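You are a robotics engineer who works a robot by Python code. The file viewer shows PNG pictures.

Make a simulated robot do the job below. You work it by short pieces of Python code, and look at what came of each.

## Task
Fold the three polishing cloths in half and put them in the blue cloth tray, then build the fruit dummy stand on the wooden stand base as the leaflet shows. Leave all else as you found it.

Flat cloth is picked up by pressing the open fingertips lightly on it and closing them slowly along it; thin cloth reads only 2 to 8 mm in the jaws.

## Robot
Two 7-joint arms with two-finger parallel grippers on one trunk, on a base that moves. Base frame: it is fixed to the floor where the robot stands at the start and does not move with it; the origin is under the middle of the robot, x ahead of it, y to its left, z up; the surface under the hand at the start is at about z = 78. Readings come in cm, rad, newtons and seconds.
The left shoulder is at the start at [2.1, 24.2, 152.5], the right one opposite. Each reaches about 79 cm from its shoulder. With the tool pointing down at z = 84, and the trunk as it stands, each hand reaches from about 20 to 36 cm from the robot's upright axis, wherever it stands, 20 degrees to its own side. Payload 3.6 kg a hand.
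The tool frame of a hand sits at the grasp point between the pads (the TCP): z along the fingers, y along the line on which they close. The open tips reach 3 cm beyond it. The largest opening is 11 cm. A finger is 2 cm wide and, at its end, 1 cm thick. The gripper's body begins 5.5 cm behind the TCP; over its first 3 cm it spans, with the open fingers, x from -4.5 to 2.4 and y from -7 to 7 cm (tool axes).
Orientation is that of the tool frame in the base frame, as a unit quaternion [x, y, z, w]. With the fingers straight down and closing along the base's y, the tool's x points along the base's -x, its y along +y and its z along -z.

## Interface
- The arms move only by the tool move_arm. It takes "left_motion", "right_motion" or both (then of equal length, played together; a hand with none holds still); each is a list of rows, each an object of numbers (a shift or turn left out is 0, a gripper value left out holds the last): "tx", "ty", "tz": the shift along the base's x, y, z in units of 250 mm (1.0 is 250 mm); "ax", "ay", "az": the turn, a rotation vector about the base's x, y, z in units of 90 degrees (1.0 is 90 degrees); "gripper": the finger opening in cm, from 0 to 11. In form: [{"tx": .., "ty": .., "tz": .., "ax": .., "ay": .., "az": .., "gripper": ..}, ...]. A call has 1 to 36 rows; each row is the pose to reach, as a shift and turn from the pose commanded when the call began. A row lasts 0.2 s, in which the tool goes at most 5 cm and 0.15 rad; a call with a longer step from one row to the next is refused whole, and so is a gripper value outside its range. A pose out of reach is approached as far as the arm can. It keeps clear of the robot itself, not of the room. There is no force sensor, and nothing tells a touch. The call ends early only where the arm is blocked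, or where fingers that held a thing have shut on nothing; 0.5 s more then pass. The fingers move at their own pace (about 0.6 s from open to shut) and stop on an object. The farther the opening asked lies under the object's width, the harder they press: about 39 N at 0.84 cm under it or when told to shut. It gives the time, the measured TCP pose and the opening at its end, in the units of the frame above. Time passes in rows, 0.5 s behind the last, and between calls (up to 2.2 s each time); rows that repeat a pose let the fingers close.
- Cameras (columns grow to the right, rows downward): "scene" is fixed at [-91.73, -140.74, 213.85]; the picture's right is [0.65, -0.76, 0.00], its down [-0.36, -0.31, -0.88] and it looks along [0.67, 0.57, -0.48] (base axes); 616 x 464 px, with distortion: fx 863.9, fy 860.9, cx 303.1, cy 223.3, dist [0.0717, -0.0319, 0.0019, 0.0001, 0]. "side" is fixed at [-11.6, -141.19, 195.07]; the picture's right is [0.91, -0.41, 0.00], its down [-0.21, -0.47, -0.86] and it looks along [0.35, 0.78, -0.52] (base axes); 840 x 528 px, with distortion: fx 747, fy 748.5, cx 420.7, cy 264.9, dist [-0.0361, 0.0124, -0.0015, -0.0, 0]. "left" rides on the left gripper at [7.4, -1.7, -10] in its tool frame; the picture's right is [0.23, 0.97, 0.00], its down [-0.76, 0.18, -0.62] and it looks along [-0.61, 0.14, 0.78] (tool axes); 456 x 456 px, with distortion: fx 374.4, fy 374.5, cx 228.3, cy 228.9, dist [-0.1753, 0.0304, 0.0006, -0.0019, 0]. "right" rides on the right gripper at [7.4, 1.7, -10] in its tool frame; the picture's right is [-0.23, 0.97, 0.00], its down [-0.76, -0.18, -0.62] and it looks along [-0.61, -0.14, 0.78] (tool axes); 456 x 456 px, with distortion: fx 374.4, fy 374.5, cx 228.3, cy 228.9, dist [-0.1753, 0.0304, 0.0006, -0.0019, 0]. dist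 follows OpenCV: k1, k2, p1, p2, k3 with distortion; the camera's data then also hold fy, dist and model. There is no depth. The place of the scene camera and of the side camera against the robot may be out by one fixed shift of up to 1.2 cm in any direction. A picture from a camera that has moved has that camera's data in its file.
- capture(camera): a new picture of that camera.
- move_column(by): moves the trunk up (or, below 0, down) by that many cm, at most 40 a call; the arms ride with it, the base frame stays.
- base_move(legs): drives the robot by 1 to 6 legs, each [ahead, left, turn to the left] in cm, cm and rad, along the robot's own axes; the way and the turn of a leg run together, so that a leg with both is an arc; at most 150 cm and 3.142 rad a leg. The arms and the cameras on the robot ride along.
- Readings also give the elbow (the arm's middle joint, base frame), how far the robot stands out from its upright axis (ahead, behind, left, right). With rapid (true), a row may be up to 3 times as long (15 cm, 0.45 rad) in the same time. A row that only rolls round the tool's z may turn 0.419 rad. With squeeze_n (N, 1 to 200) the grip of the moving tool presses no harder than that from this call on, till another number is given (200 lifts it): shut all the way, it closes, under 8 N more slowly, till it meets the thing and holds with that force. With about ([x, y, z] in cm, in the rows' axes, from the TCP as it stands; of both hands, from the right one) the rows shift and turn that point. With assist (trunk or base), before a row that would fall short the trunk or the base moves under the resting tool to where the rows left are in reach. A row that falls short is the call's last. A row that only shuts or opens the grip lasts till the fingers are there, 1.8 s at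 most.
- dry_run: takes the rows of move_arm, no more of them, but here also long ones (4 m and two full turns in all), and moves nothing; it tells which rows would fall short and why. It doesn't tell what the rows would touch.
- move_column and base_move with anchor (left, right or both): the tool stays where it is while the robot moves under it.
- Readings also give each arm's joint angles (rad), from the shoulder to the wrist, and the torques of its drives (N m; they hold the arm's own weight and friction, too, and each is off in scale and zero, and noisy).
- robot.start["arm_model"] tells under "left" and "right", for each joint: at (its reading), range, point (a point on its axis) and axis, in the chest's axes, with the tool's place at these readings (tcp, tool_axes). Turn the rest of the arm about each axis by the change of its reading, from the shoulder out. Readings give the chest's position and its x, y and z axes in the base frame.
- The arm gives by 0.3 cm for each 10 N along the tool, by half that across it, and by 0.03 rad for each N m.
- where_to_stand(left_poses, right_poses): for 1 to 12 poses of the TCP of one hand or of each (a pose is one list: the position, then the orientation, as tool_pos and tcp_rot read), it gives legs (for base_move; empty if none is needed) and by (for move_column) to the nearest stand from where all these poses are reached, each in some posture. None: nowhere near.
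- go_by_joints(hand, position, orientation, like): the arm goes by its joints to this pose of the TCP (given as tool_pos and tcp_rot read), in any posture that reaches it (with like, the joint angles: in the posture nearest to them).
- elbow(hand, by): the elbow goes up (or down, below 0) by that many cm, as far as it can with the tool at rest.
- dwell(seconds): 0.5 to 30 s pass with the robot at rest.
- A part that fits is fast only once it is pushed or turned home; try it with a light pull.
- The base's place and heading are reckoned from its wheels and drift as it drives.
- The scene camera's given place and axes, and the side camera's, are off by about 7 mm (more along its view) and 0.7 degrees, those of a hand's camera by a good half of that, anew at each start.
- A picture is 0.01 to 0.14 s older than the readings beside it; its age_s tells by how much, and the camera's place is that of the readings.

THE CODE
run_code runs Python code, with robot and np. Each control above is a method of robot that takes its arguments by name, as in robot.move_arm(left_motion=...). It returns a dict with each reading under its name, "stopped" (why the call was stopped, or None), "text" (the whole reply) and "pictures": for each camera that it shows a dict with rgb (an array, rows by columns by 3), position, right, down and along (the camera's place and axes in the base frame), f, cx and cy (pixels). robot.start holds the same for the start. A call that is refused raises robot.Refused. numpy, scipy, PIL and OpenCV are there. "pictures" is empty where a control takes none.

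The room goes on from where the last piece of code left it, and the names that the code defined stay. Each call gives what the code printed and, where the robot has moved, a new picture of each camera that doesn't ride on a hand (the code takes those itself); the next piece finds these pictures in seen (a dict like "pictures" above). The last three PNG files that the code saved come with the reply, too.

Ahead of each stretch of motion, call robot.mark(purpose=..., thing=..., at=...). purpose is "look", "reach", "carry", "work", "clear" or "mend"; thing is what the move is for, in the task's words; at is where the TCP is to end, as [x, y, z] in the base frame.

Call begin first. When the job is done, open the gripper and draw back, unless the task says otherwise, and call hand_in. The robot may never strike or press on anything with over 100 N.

Request:
begin()

```text
The code runs in /workdir/runs/start0.
time: 0.0
left_tool_pos: [40.99, -0.88, 109.12]
left_tcp_rot: [0.0, 1.0, 0.002, -0.003]
left_width: 11.0
left_joint angles: [0.489, -0.175, -0.658, 1.236, 0.908, -2.143, 1.426]
left_joint torques: [14.28, -4.15, 1.57, 4.29, -0.02, 0.04, 0.06]
left_elbow: [18.3, 17.0, 126.7]
right_tool_pos: [35.41, -41.34, 105.72]
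right_tcp_rot: [-0.003, 1.0, 0.001, 0.002]
right_width: 11.0
right_joint angles: [0.136, 0.143, 0.403, 1.574, 2.461, 2.176, 1.967]
right_joint torques: [7.28, 5.03, 0.77, 6.29, -0.06, 0.0, 0.0]
right_elbow: [8.88, -29.68, 122.41]
trunk travel left (down, up): [-63.8, 12.5]
robot x, y, heading: [-0.0, 0.25, -0.002]
stands out: [46.0, 27.0, 30.0, 48.0]
chest position: [0.18, -0.02, 152.49]
chest axes: [[1.0, 0.0, -0.004], [0.0, 1.0, 0.0002], [0.004, -0.0002, 1.0]]
at 0 s; pictures: scene, side
```

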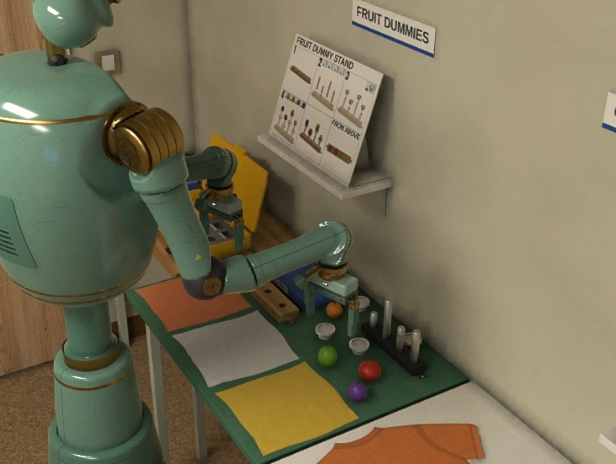

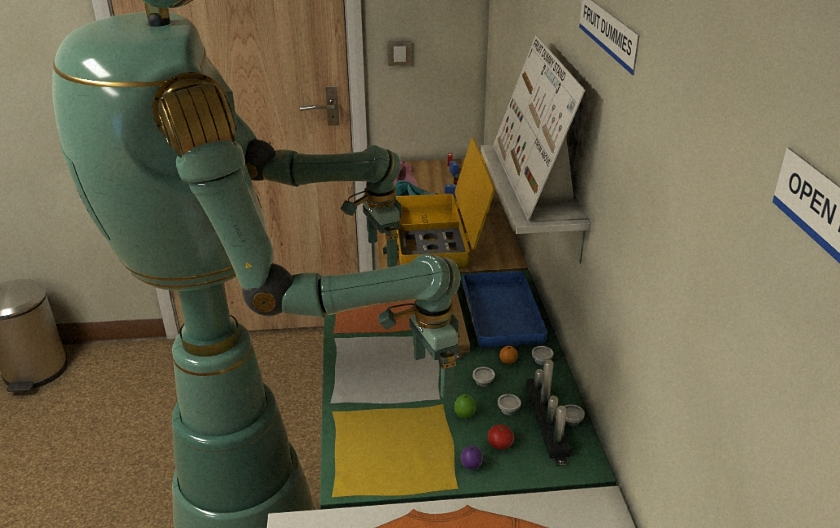

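```python
import numpy as np, cv2
from PIL import Image
print(robot.start.keys())
print(robot.start['arm_model'])
P={}
for c in ['scene','side','left','right']:
    r=robot.capture(camera=c)
    P[c]=r['pictures'][c]
    print({k:v for k,v in P[c].items() if k!='rgb'})
def up(im,s): return cv2.resize(im,None,fx=s,fy=s,interpolation=cv2.INTER_CUBIC)
Image.fromarray(np.hstack([up(P['left']['rgb'],2),up(P['right']['rgb'],2)])).save('h.png')
Image.fromarray(up(P['scene']['rgb'][20:200,250:400],6)).save('leaf.png')
Image.fromarray(up(P['side']['rgb'][240:520,300:640],4)).save('tab.png')
```

```text
dict_keys(['stopped', 'text', 'time', 'left_tool_pos', 'left_tcp_rot', 'left_width', 'left_joint angles', 'left_joint torques', 'left_elbow', 'right_tool_pos', 'right_tcp_rot', 'right_width', 'right_joint angles', 'right_joint torques', 'right_elbow', 'trunk travel left (down, up)', 'robot x, y, heading', 'stands out', 'chest position', 'chest axes', 'pictures', 'arm_model'])
{'left': {'at': [0.48817, -0.17418, -0.65764, 1.23569, 0.90792, -2.14257, 1.42628], 'range': [[-1.15192, 2.96706], [-0.40143, 2.56563], [-2.56563, 2.56563], [0.03491, 2.51327], [-2.86234, 2.86234], [-2.86234, 2.86234], [-3.00197, 3.00197]], 'point': [[1.95, 17.39, 0.02], [1.95, 24.19, 0.02], [6.28, 22.57, -8.12], [18.26, 17.03, -25.76], [25.96, 11.36, -27.19], [40.95, -0.88, -24.19], [40.95, -0.87, -29.69]], 'axis': [[0.0, -1.0, 0.0002], [0.8831, 0.0001, 0.4692], [-0.4621, 0.1734, 0.8697], [-0.6041, -0.7795, -0.1655], [-0.7651, 0.6254, -0.1531], [-0.8567, -0.1259, 0.5002], [0.0005, -0.0033, 1.0]], 'slides': [False, False, False, False, False, False, False], 'tcp': [40.94, -0.82, -43.19], 'tool_axes': [[-1.0, 0.0005, 0.0005], [0.0005, 1.0, 0.0033], [-0.0005, 0.0033, -1.0]]}, 'right': {'at': [0.13631, 0.14242,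 0.40369, 1.57464, 2.46057, 2.17712, 1.96699], 'range': [[-1.15192, 2.96706], [-0.40143, 2.56563], [-2.56563, 2.56563], [0.03491, 2.51327], [-2.86234, 2.86234], [-2.86234, 2.86234], [-3.00197, 3.00197]], 'point': [[1.95, -17.34, 0.03], [1.95, -24.15, 0.03], [3.21, -25.48, -9.15], [8.79, -29.71, -30.04], [17.52, -33.71, -31.2], [35.2, -41.31, -27.59], [35.25, -41.31, -33.09]], 'axis': [[0.0, -1.0, 0.0002], [-0.9907, 0.0, -0.1362], [0.1349, -0.1421, -0.9806], [-0.4069, -0.9103, 0.0759], [0.9029, -0.3882, 0.1844], [0.8008, 0.3399, -0.4931], [0.0084, 0.001, -1.0]], 'slides': [False, False, False, False, False, False, False], 'tcp': [35.36, -41.29, -46.59], 'tool_axes': [[-0.9999, -0.0066, -0.0084], [-0.0066, 1.0, 0.0009], [0.0084, 0.001, -1.0]]}}
{'position': array([ -91.73, -140.74,  213.85]), 'right': array([ 0.6473, -0.7622,  0.    ]), 'down': array([-0.3645, -0.3095, -0.8783]), 'along': array([ 0.6694,  0.5685, -0.4782]), 'f': 863.9, 'cx': 303.1, 'cy': 223.3, 'fy': 860.9, 'dist': array([ 0.0717, -0.0319,  0.0019,  0.0001,  0.    ]), 'model': 'radial', 'age_s': 0.114}
{'position': array([ -11.6 , -141.19,  195.07]), 'right': array([ 0.9115, -0.4114,  0.    ]), 'down': array([-0.2131, -0.4721, -0.8554]), 'along': array([ 0.3519,  0.7796, -0.518 ]), 'f': 747.0, 'cx': 420.7, 'cy': 264.9, 'fy': 748.5, 'dist': array([-0.0361,  0.0124, -0.0015, -0.    ,  0.    ]), 'model': 'radial', 'age_s': 0.116}
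{'position': array([ 33.71,  -2.66, 119.08]), 'right': array([-0.2261,  0.9741,  0.0045]), 'down': array([0.7651, 0.1747, 0.6198]), 'along': array([ 0.6029,  0.1435, -0.7848]), 'f': 374.4, 'cx': 228.3, 'cy': 228.9, 'fy': 374.5, 'dist': array([-0.1753,  0.0304,  0.0006, -0.0019,  0.    ]), 'model': 'radial', 'age_s': 0.101}
{'position': array([ 27.92, -39.65, 115.71]), 'right': array([0.2212, 0.9752, 0.0015]), 'down': array([ 0.7605, -0.1735,  0.6258]), 'along': array([ 0.6105, -0.1372, -0.78  ]), 'f': 374.4, 'cx': 228.3, 'cy': 228.9, 'fy': 374.5, 'dist': array([-0.1753,  0.0304,  0.0006, -0.0019,  0.    ]), 'model': 'radial', 'age_s': 0.103}
at 0 s; pictures: h.png, leaf.png, tab.png
```

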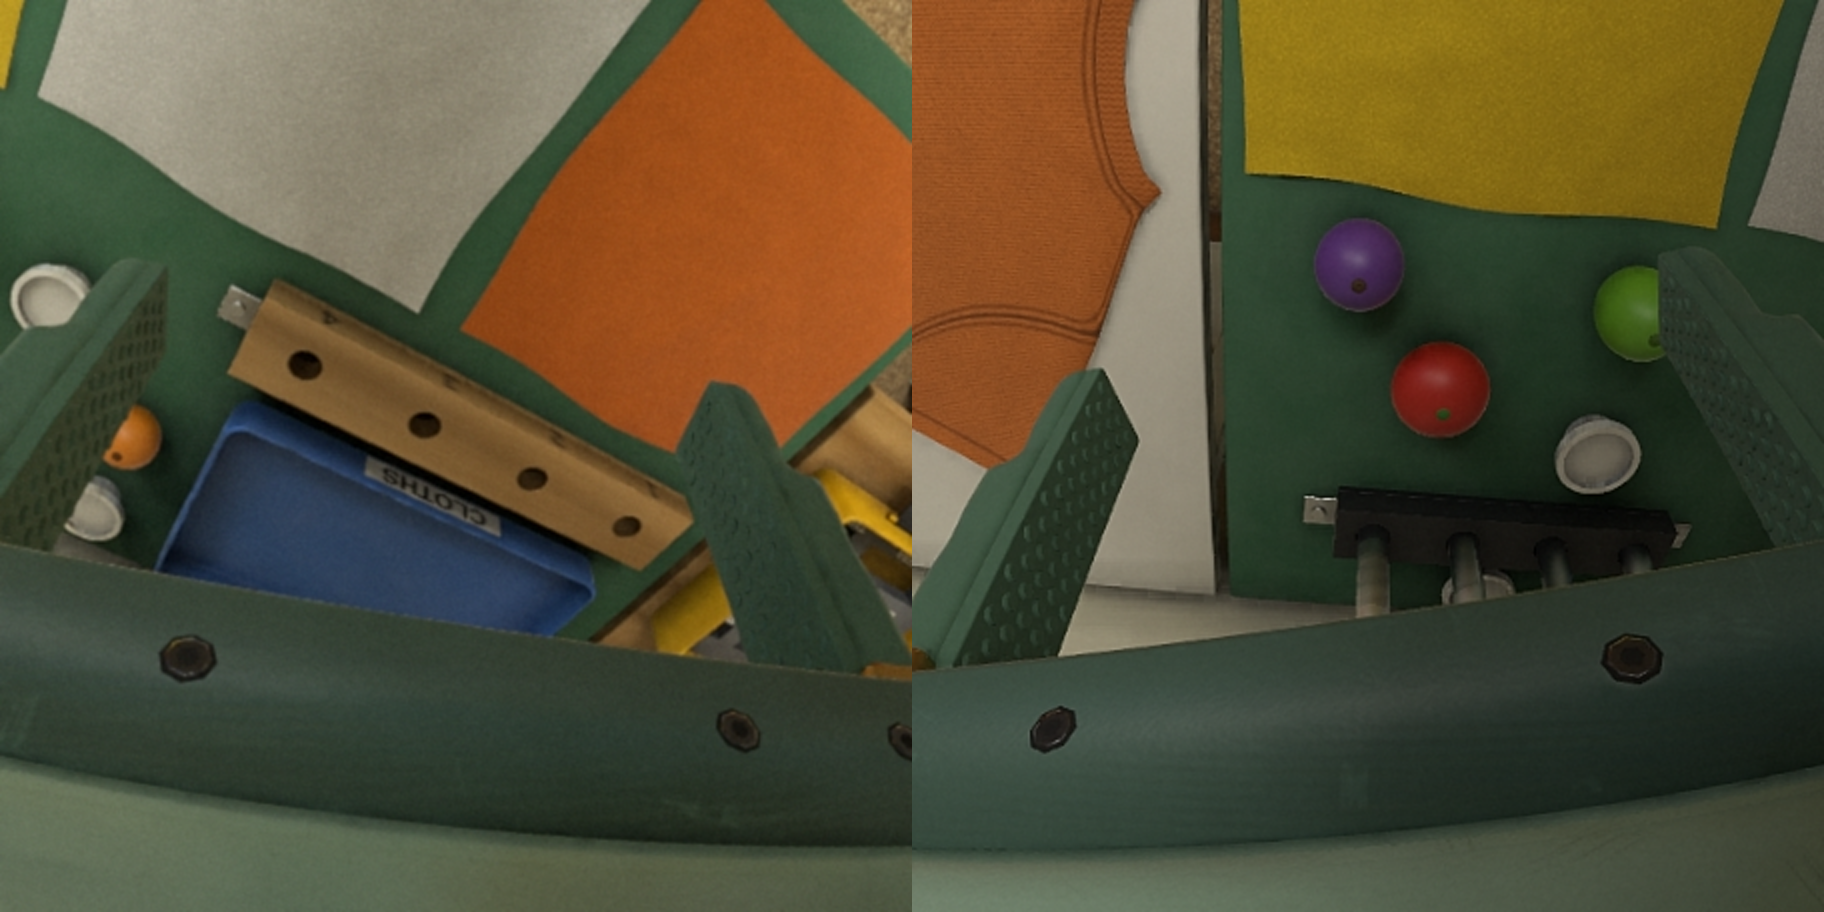

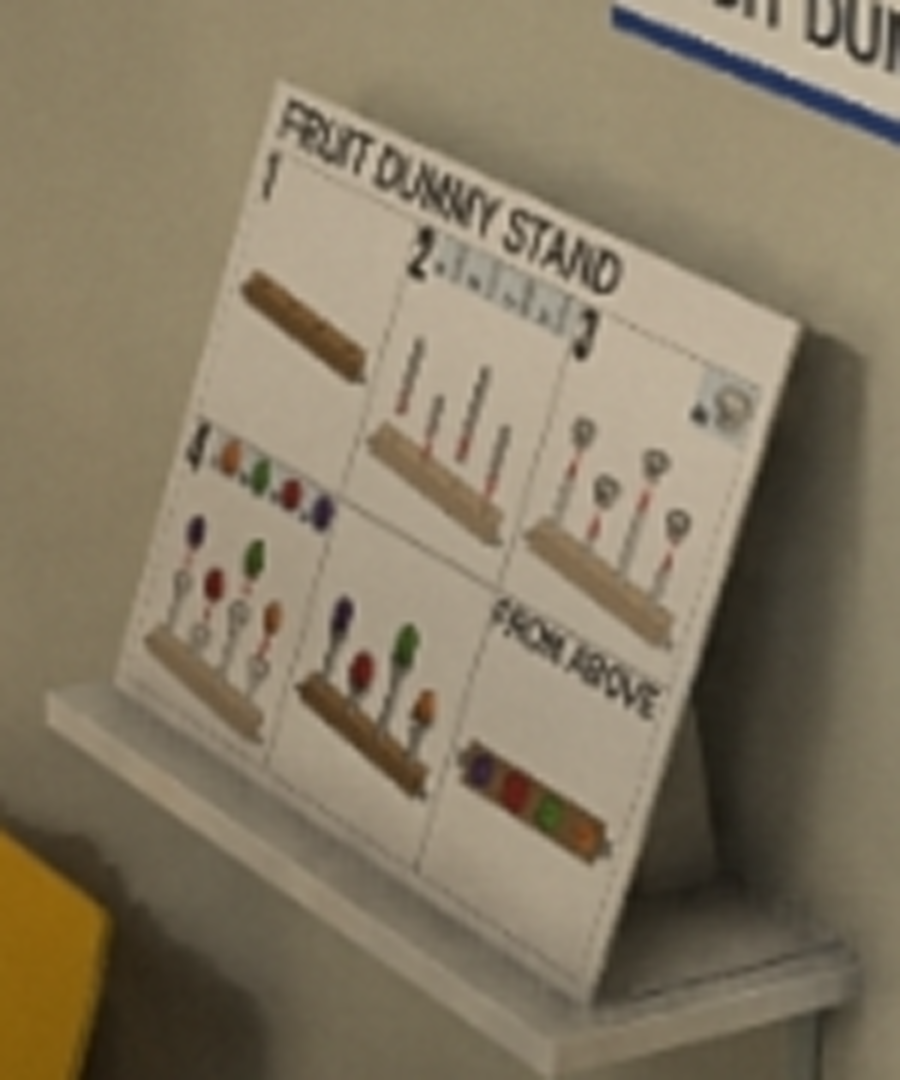

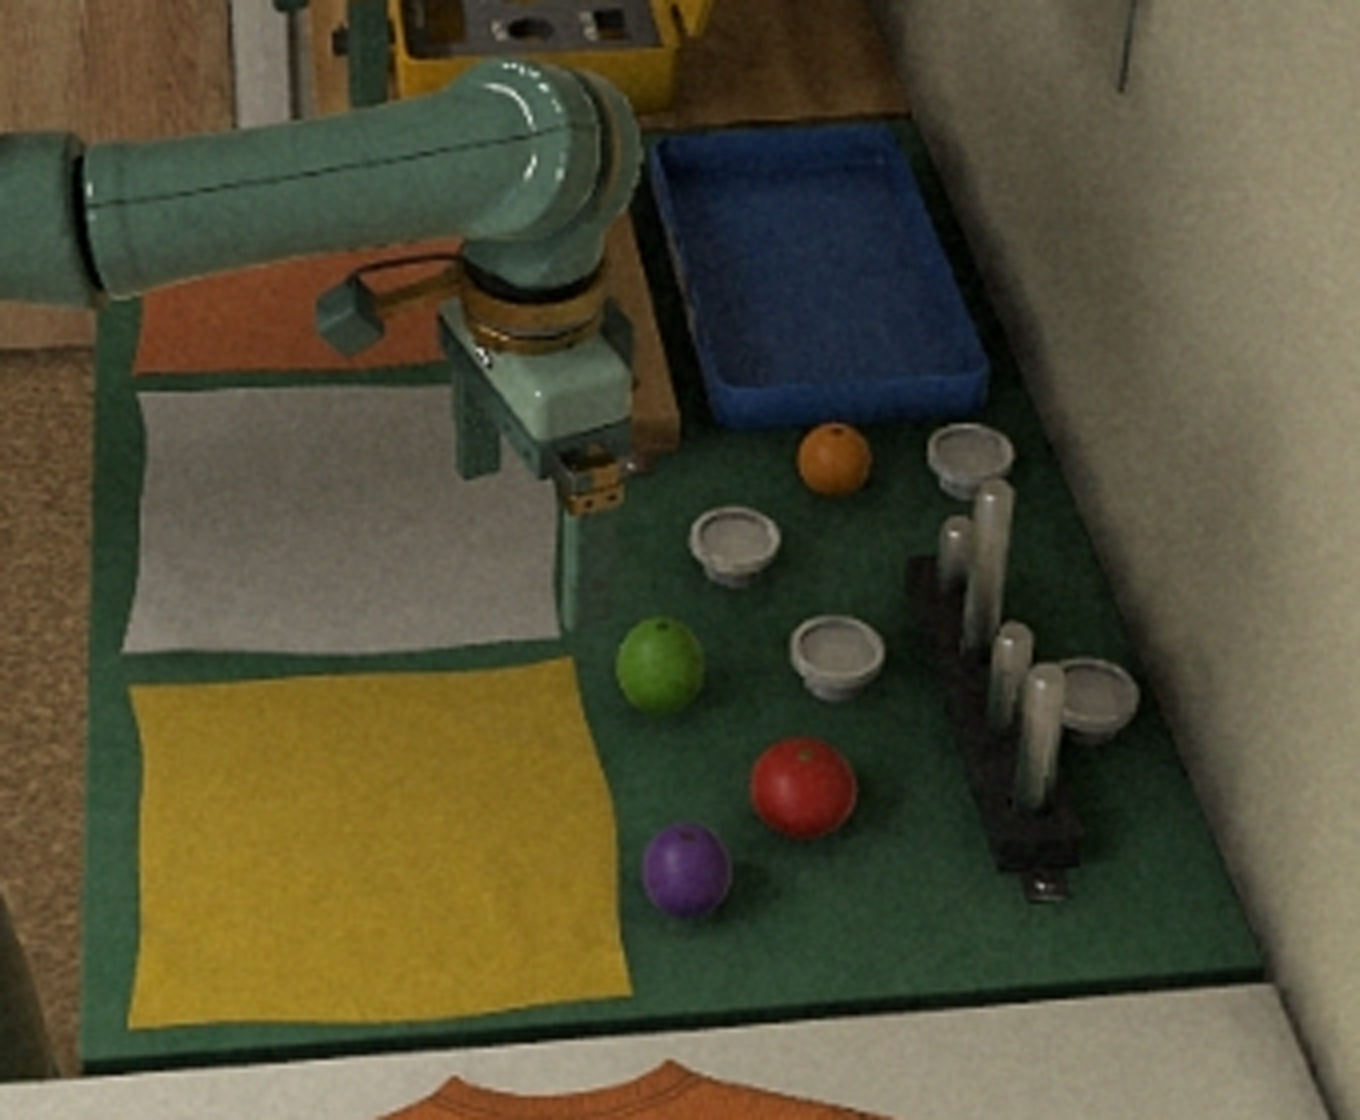

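```python
from scipy.spatial.transform import Rotation as Rot
def Kof(p): return np.array([[p['f'],0,p['cx']],[0,p.get('fy',p['f']),p['cy']],[0,0,1.]])
def Rof(p): return np.array([p['right'],p['down'],p['along']])
def proj(p,X):
    X=np.atleast_2d(np.array(X,float)); Xc=(X-p['position'])@Rof(p).T
    x=Xc[:,0]/Xc[:,2]; y=Xc[:,1]/Xc[:,2]
    k1,k2,p1,p2,k3=p['dist']; r2=x*x+y*y
    rad=1+k1*r2+k2*r2**2+k3*r2**3
    xd=x*rad+2*p1*x*y+p2*(r2+2*x*x); yd=y*rad+p1*(r2+2*y*y)+2*p2*x*y
    o=np.c_[p['f']*xd+p['cx'],p['fy']*yd+p['cy']]
    o[(Xc[:,2]<0)|(r2>1.6)]=-1e4
    return o
def ray(p,uv):
    n=cv2.undistortPointsIter(np.array(uv,float).reshape(-1,1,2),Kof(p),np.array(p['dist']),None,None,(3,50,1e-9)).reshape(-1,2)
    d=np.c_[n,np.ones(len(n))]@Rof(p)
    return d/np.linalg.norm(d,axis=1)[:,None]
def onz(p,uv,z):
    d=ray(p,uv); t=(z-p['position'][2])/d[:,2]
    return (p['position']+d*t[:,None]).squeeze()
def tri(obs):
    A=np.zeros((3,3));b=np.zeros(3)
    for p,uv in obs:
        d=ray(p,uv)[0];M=np.eye(3)-np.outer(d,d);A+=M;b+=M@p['position']
    X=np.linalg.solve(A,b)
    return X,[np.round(proj(p,X)[0]-uv,1) for p,uv in obs]
def ortho(p,z,x0=5,x1=85,y0=-65,y1=50,s=10,grid=True):
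    xs=np.arange(x1,x0,-1/s); ys=np.arange(y1,y0,-1/s)
    XX,YY=np.meshgrid(xs,ys,indexing='ij')
    uv=proj(p,np.c_[XX.ravel(),YY.ravel(),np.full(XX.size,z)]).reshape(*XX.shape,2).astype(np.float32)
    im=cv2.remap(p['rgb'],uv[...,0],uv[...,1],cv2.INTER_CUBIC)
    if grid:
        for x in range(int(np.ceil(x0/10))*10,int(x1)+1,10):
            r=int((x1-x)*s); cv2.line(im,(0,r),(im.shape[1],r),(255,255,255),1); cv2.putText(im,str(x),(2,r-2),0,0.5,(255,255,0),1)
        for y in range(int(np.ceil(y0/10))*10,int(y1)+1,10):
            c=int((y1-y)*s); cv2.line(im,(c,0),(c,im.shape[0]),(255,255,255),1); cv2.putText(im,str(y),(c+2,12),0,0.5,(255,255,0),1)
    return im
def avg(c,n=12):
    ps=[robot.capture(camera=c)['pictures'][c] for i in range(n)]
    p=dict(ps[-1]); p['rgb']=np.mean([q['rgb'] for q in ps],0).round().astype(np.uint8); return p
for c in P: P[c]=avg(c)
P0=dict(P)
Image.fromarray(ortho(P['side'],78,x0=-5)).save('o1.png')
Image.fromarray(ortho(P['scene'],78,x0=-5)).save('o2.png')
a=ortho(P['left'],78,x0=-5);b=ortho(P['right'],78,x0=-5)
a[:,750:]=b[:,750:]
Image.fromarray(a).save('o3.png')
print(robot.capture(camera='side')['time'] if 'time' in robot.capture(camera='side') else None)
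```

```text
None
at 0 s; pictures: o1.png, o2.png, o3.png
```

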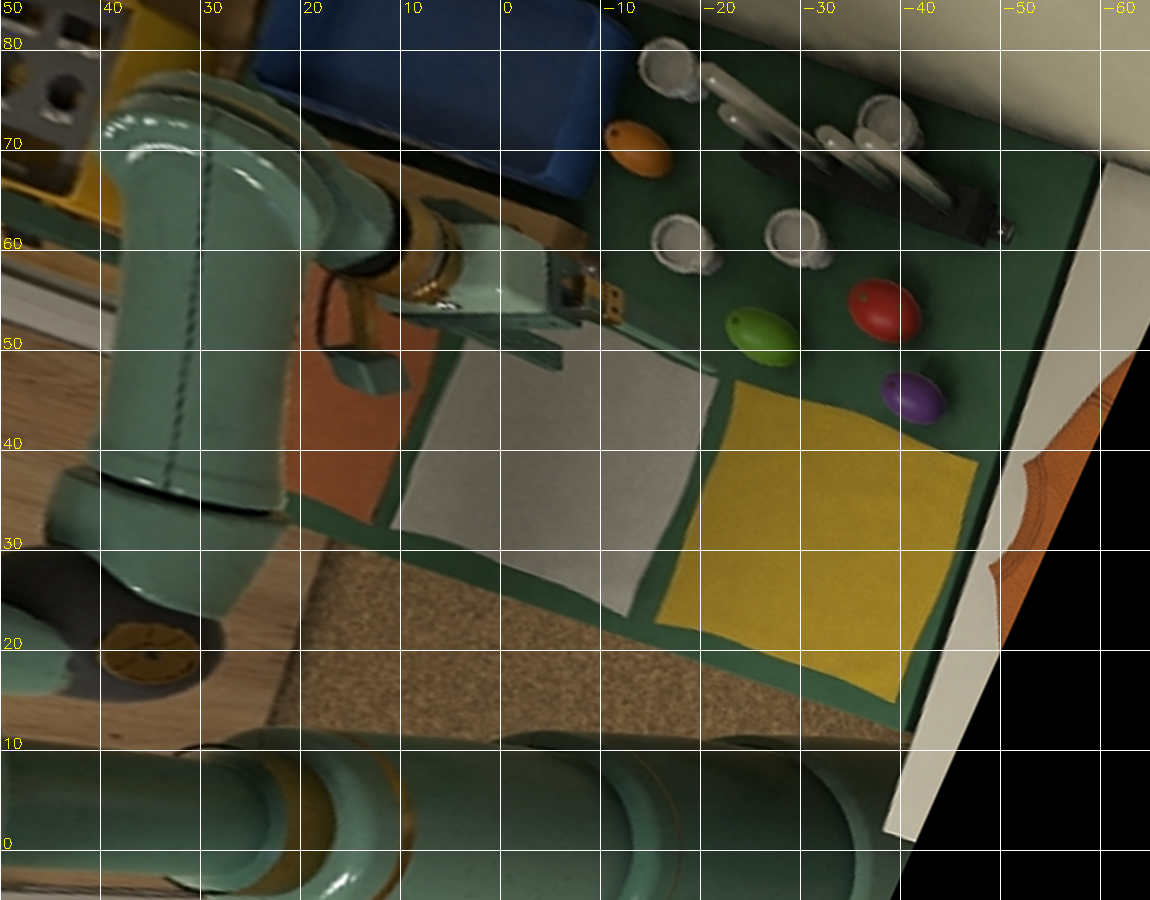

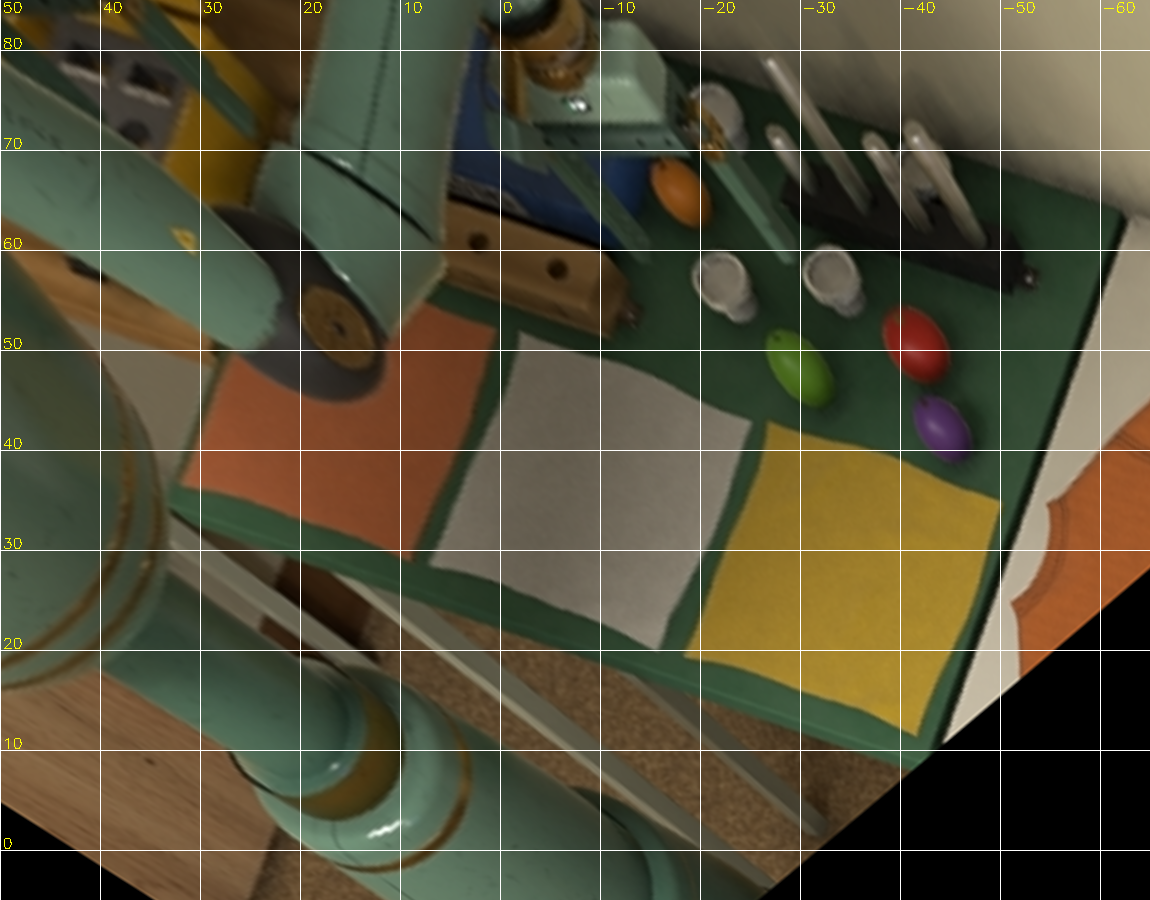

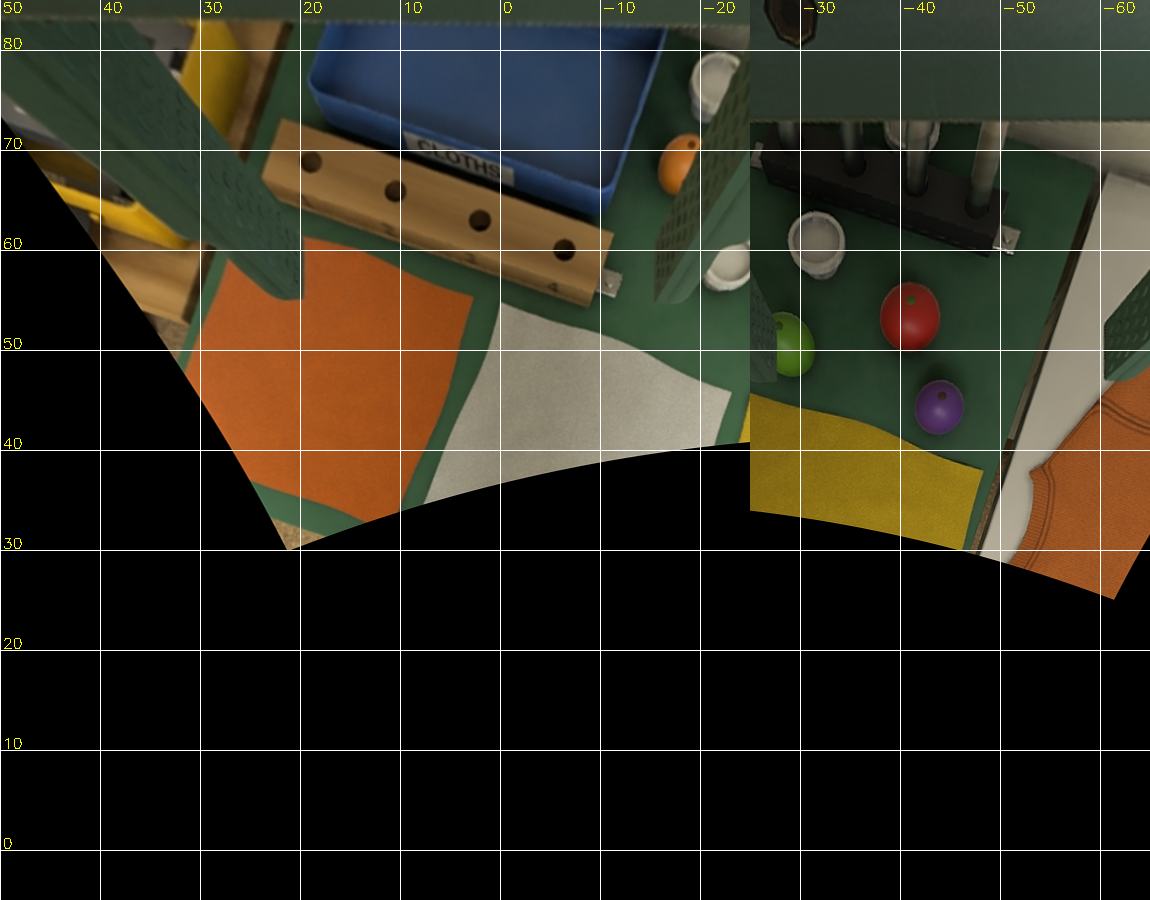

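```python
def crop(p,u0,v0,u1,v1,s,fn=None,step=10,gam=1.0):
    im=p['rgb'] if isinstance(p,dict) else p
    c=im[v0:v1,u0:u1].astype(float)/255
    c=(np.clip(c,0,1)**gam*255).astype(np.uint8)
    c=np.ascontiguousarray(up(c,s))
    if step:
      for u in range((u0//step+1)*step,u1,step):
        x=int((u-u0+0.5)*s); cv2.line(c,(x,0),(x,6),(255,255,0),1)
        if (u//step)%2==0: cv2.putText(c,str(u),(x-12,18),0,0.4,(255,255,0),1)
      for v in range((v0//step+1)*step,v1,step):
        y=int((v-v0+0.5)*s); cv2.line(c,(0,y),(6,y),(255,255,0),1)
        if (v//step)%2==0: cv2.putText(c,str(v),(8,y+4),0,0.4,(255,255,0),1)
    if fn: Image.fromarray(c).save(fn)
    return c
crop(P['side'],310,260,630,510,5,'a.png',gam=0.7)
crop(P['scene'],120,250,480,464,5,'b.png',gam=0.7)
crop(P['scene'],265,25,390,195,8,'c.png',step=0);
```

```text
at 0 s; pictures: a.png, b.png, c.png
```

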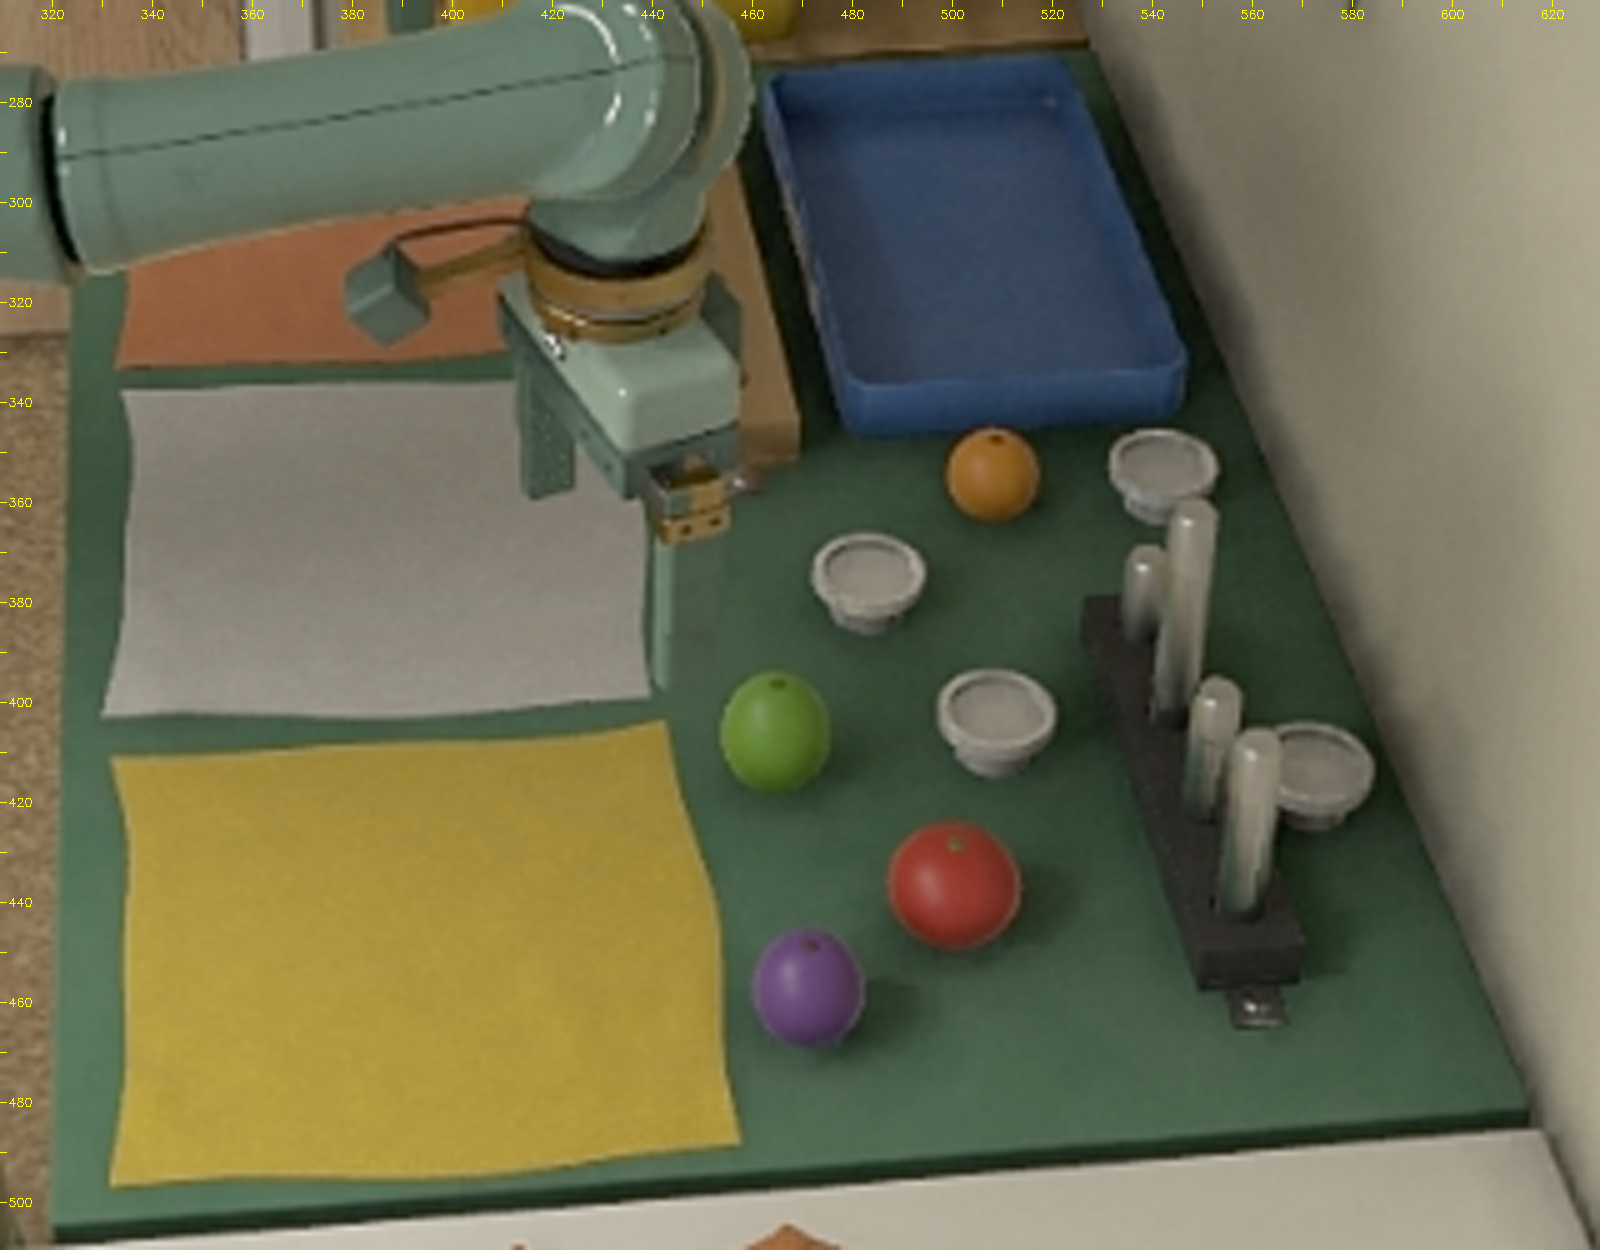

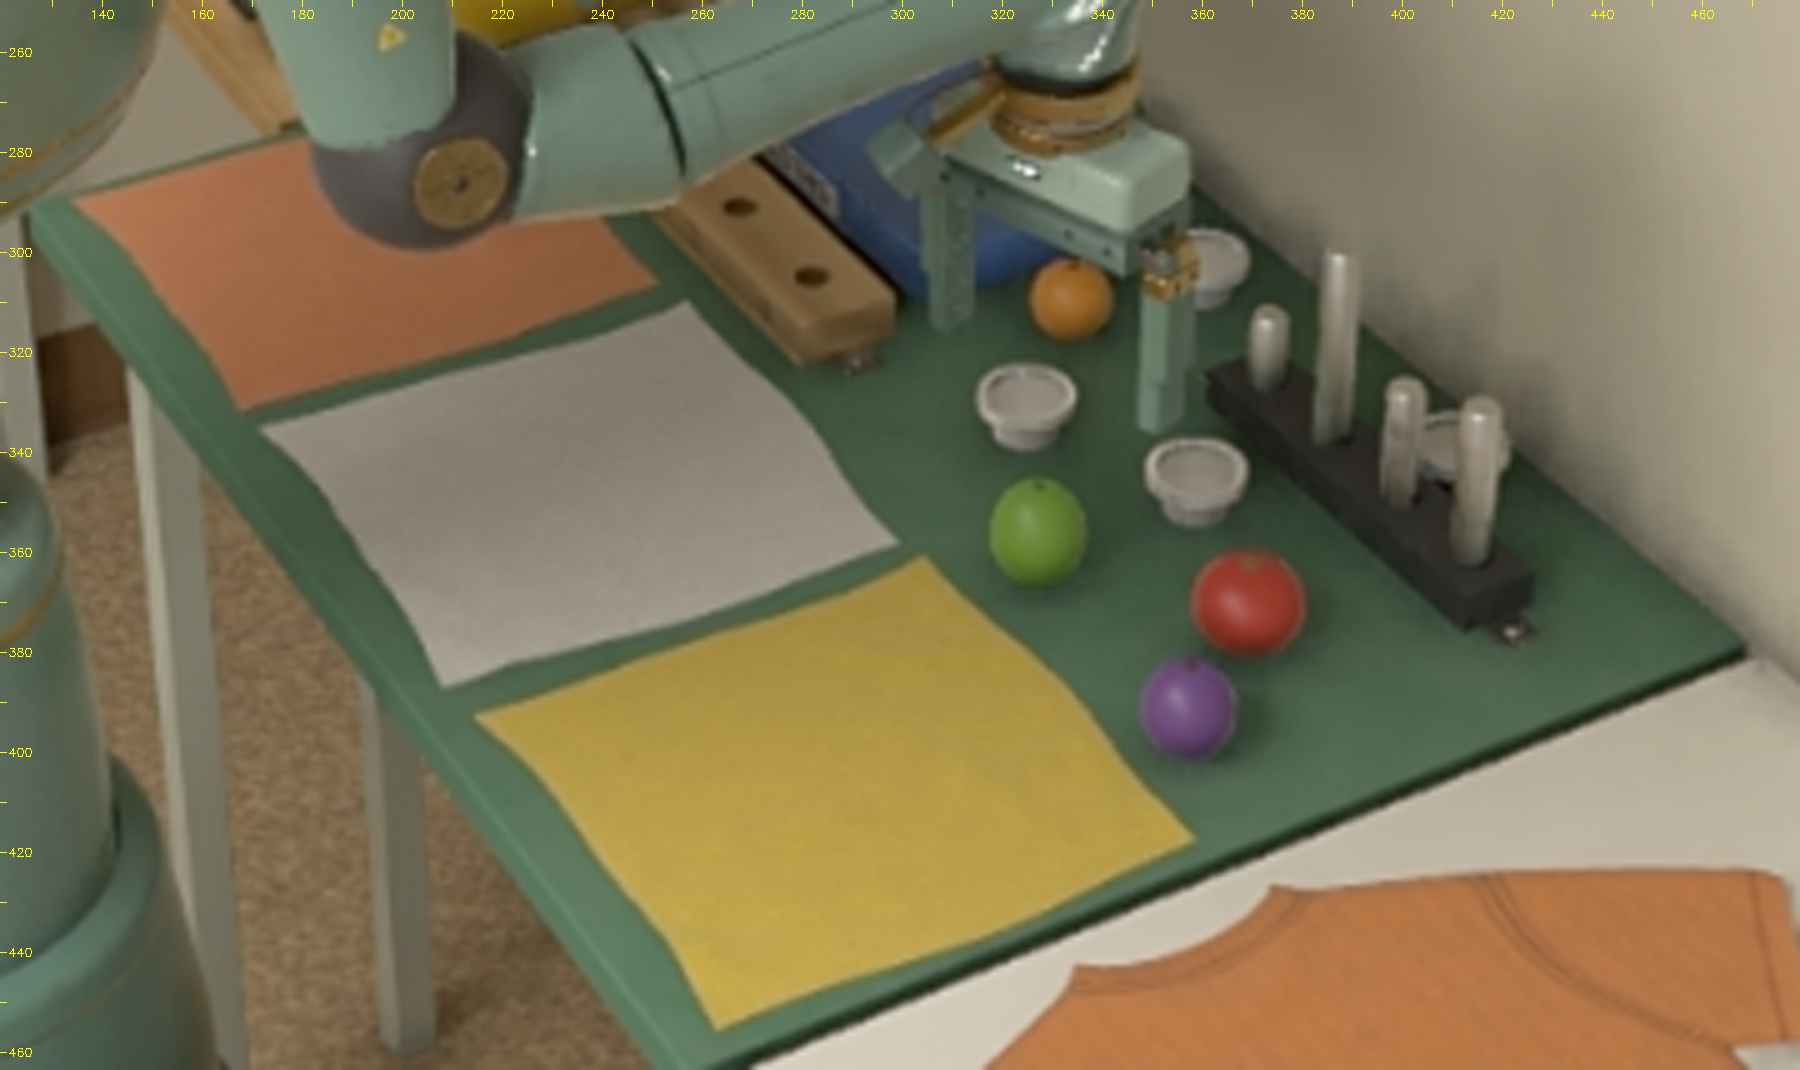

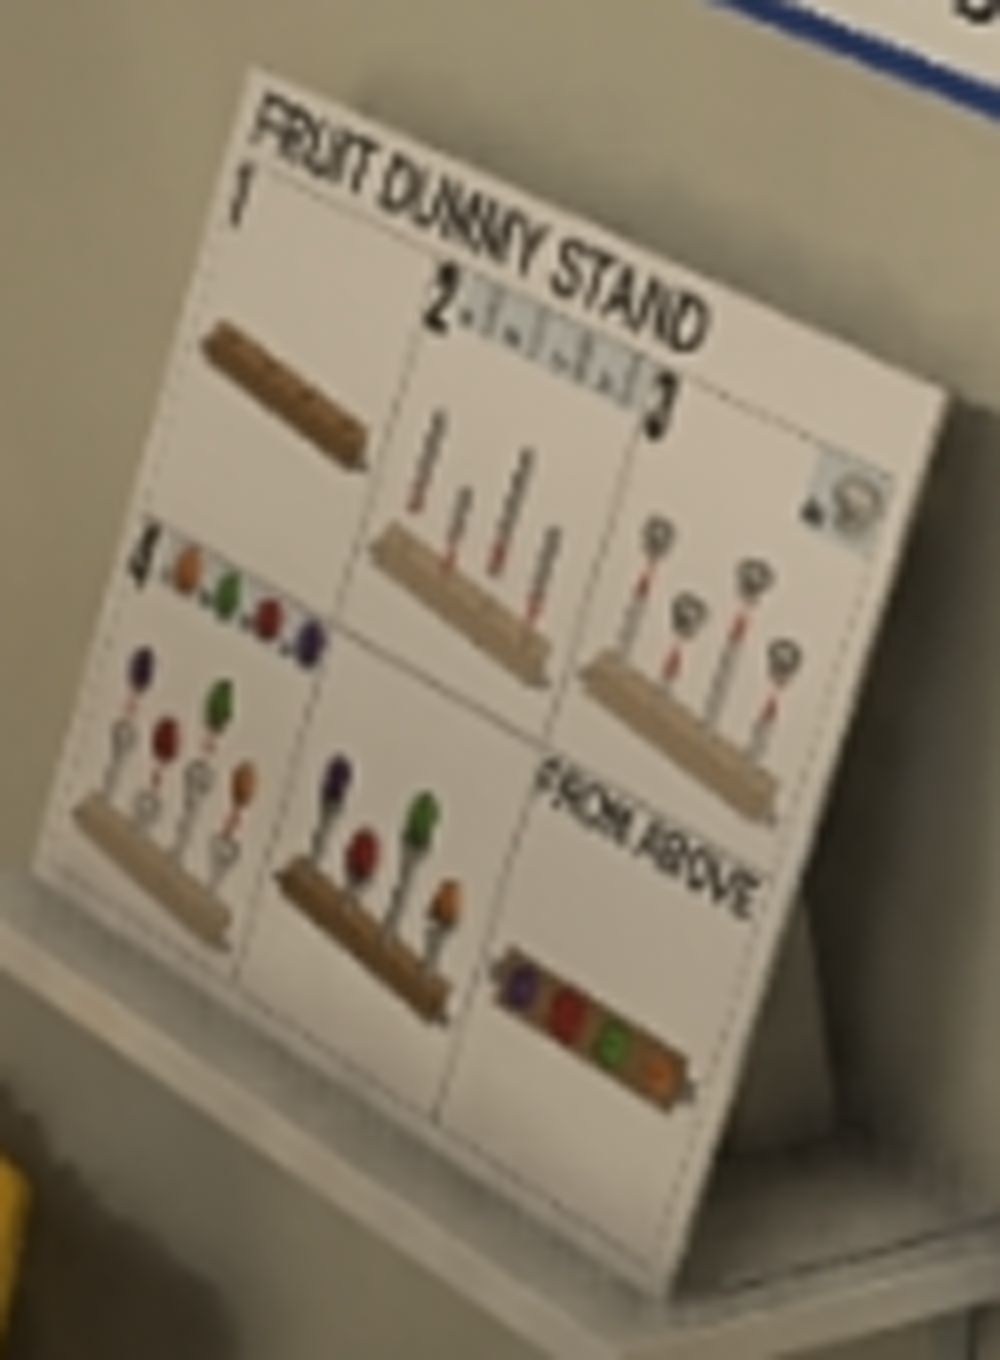

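```python
def uc(x,y,u0,v0,s): return np.array([u0+(x+0.5)/s-0.5, v0+(y+0.5)/s-0.5])
src=np.float32([uc(*q,265,25,8) for q in [(248,66),(945,392),(665,1300),(30,876)]])
dst=np.float32([(0,0),(1400,0),(1400,1100),(0,1100)])
H=cv2.getPerspectiveTransform(src,dst)
Image.fromarray(cv2.warpPerspective(P['scene']['rgb'],H,(1400,1100),flags=cv2.INTER_CUBIC)).save('c.png')
crop(P['left'],0,0,456,340,4,'a.png',gam=0.7)
crop(P['right'],100,0,456,340,4,'b.png',gam=0.6);
```

```text
at 0 s; pictures: c.png, a.png, b.png
```

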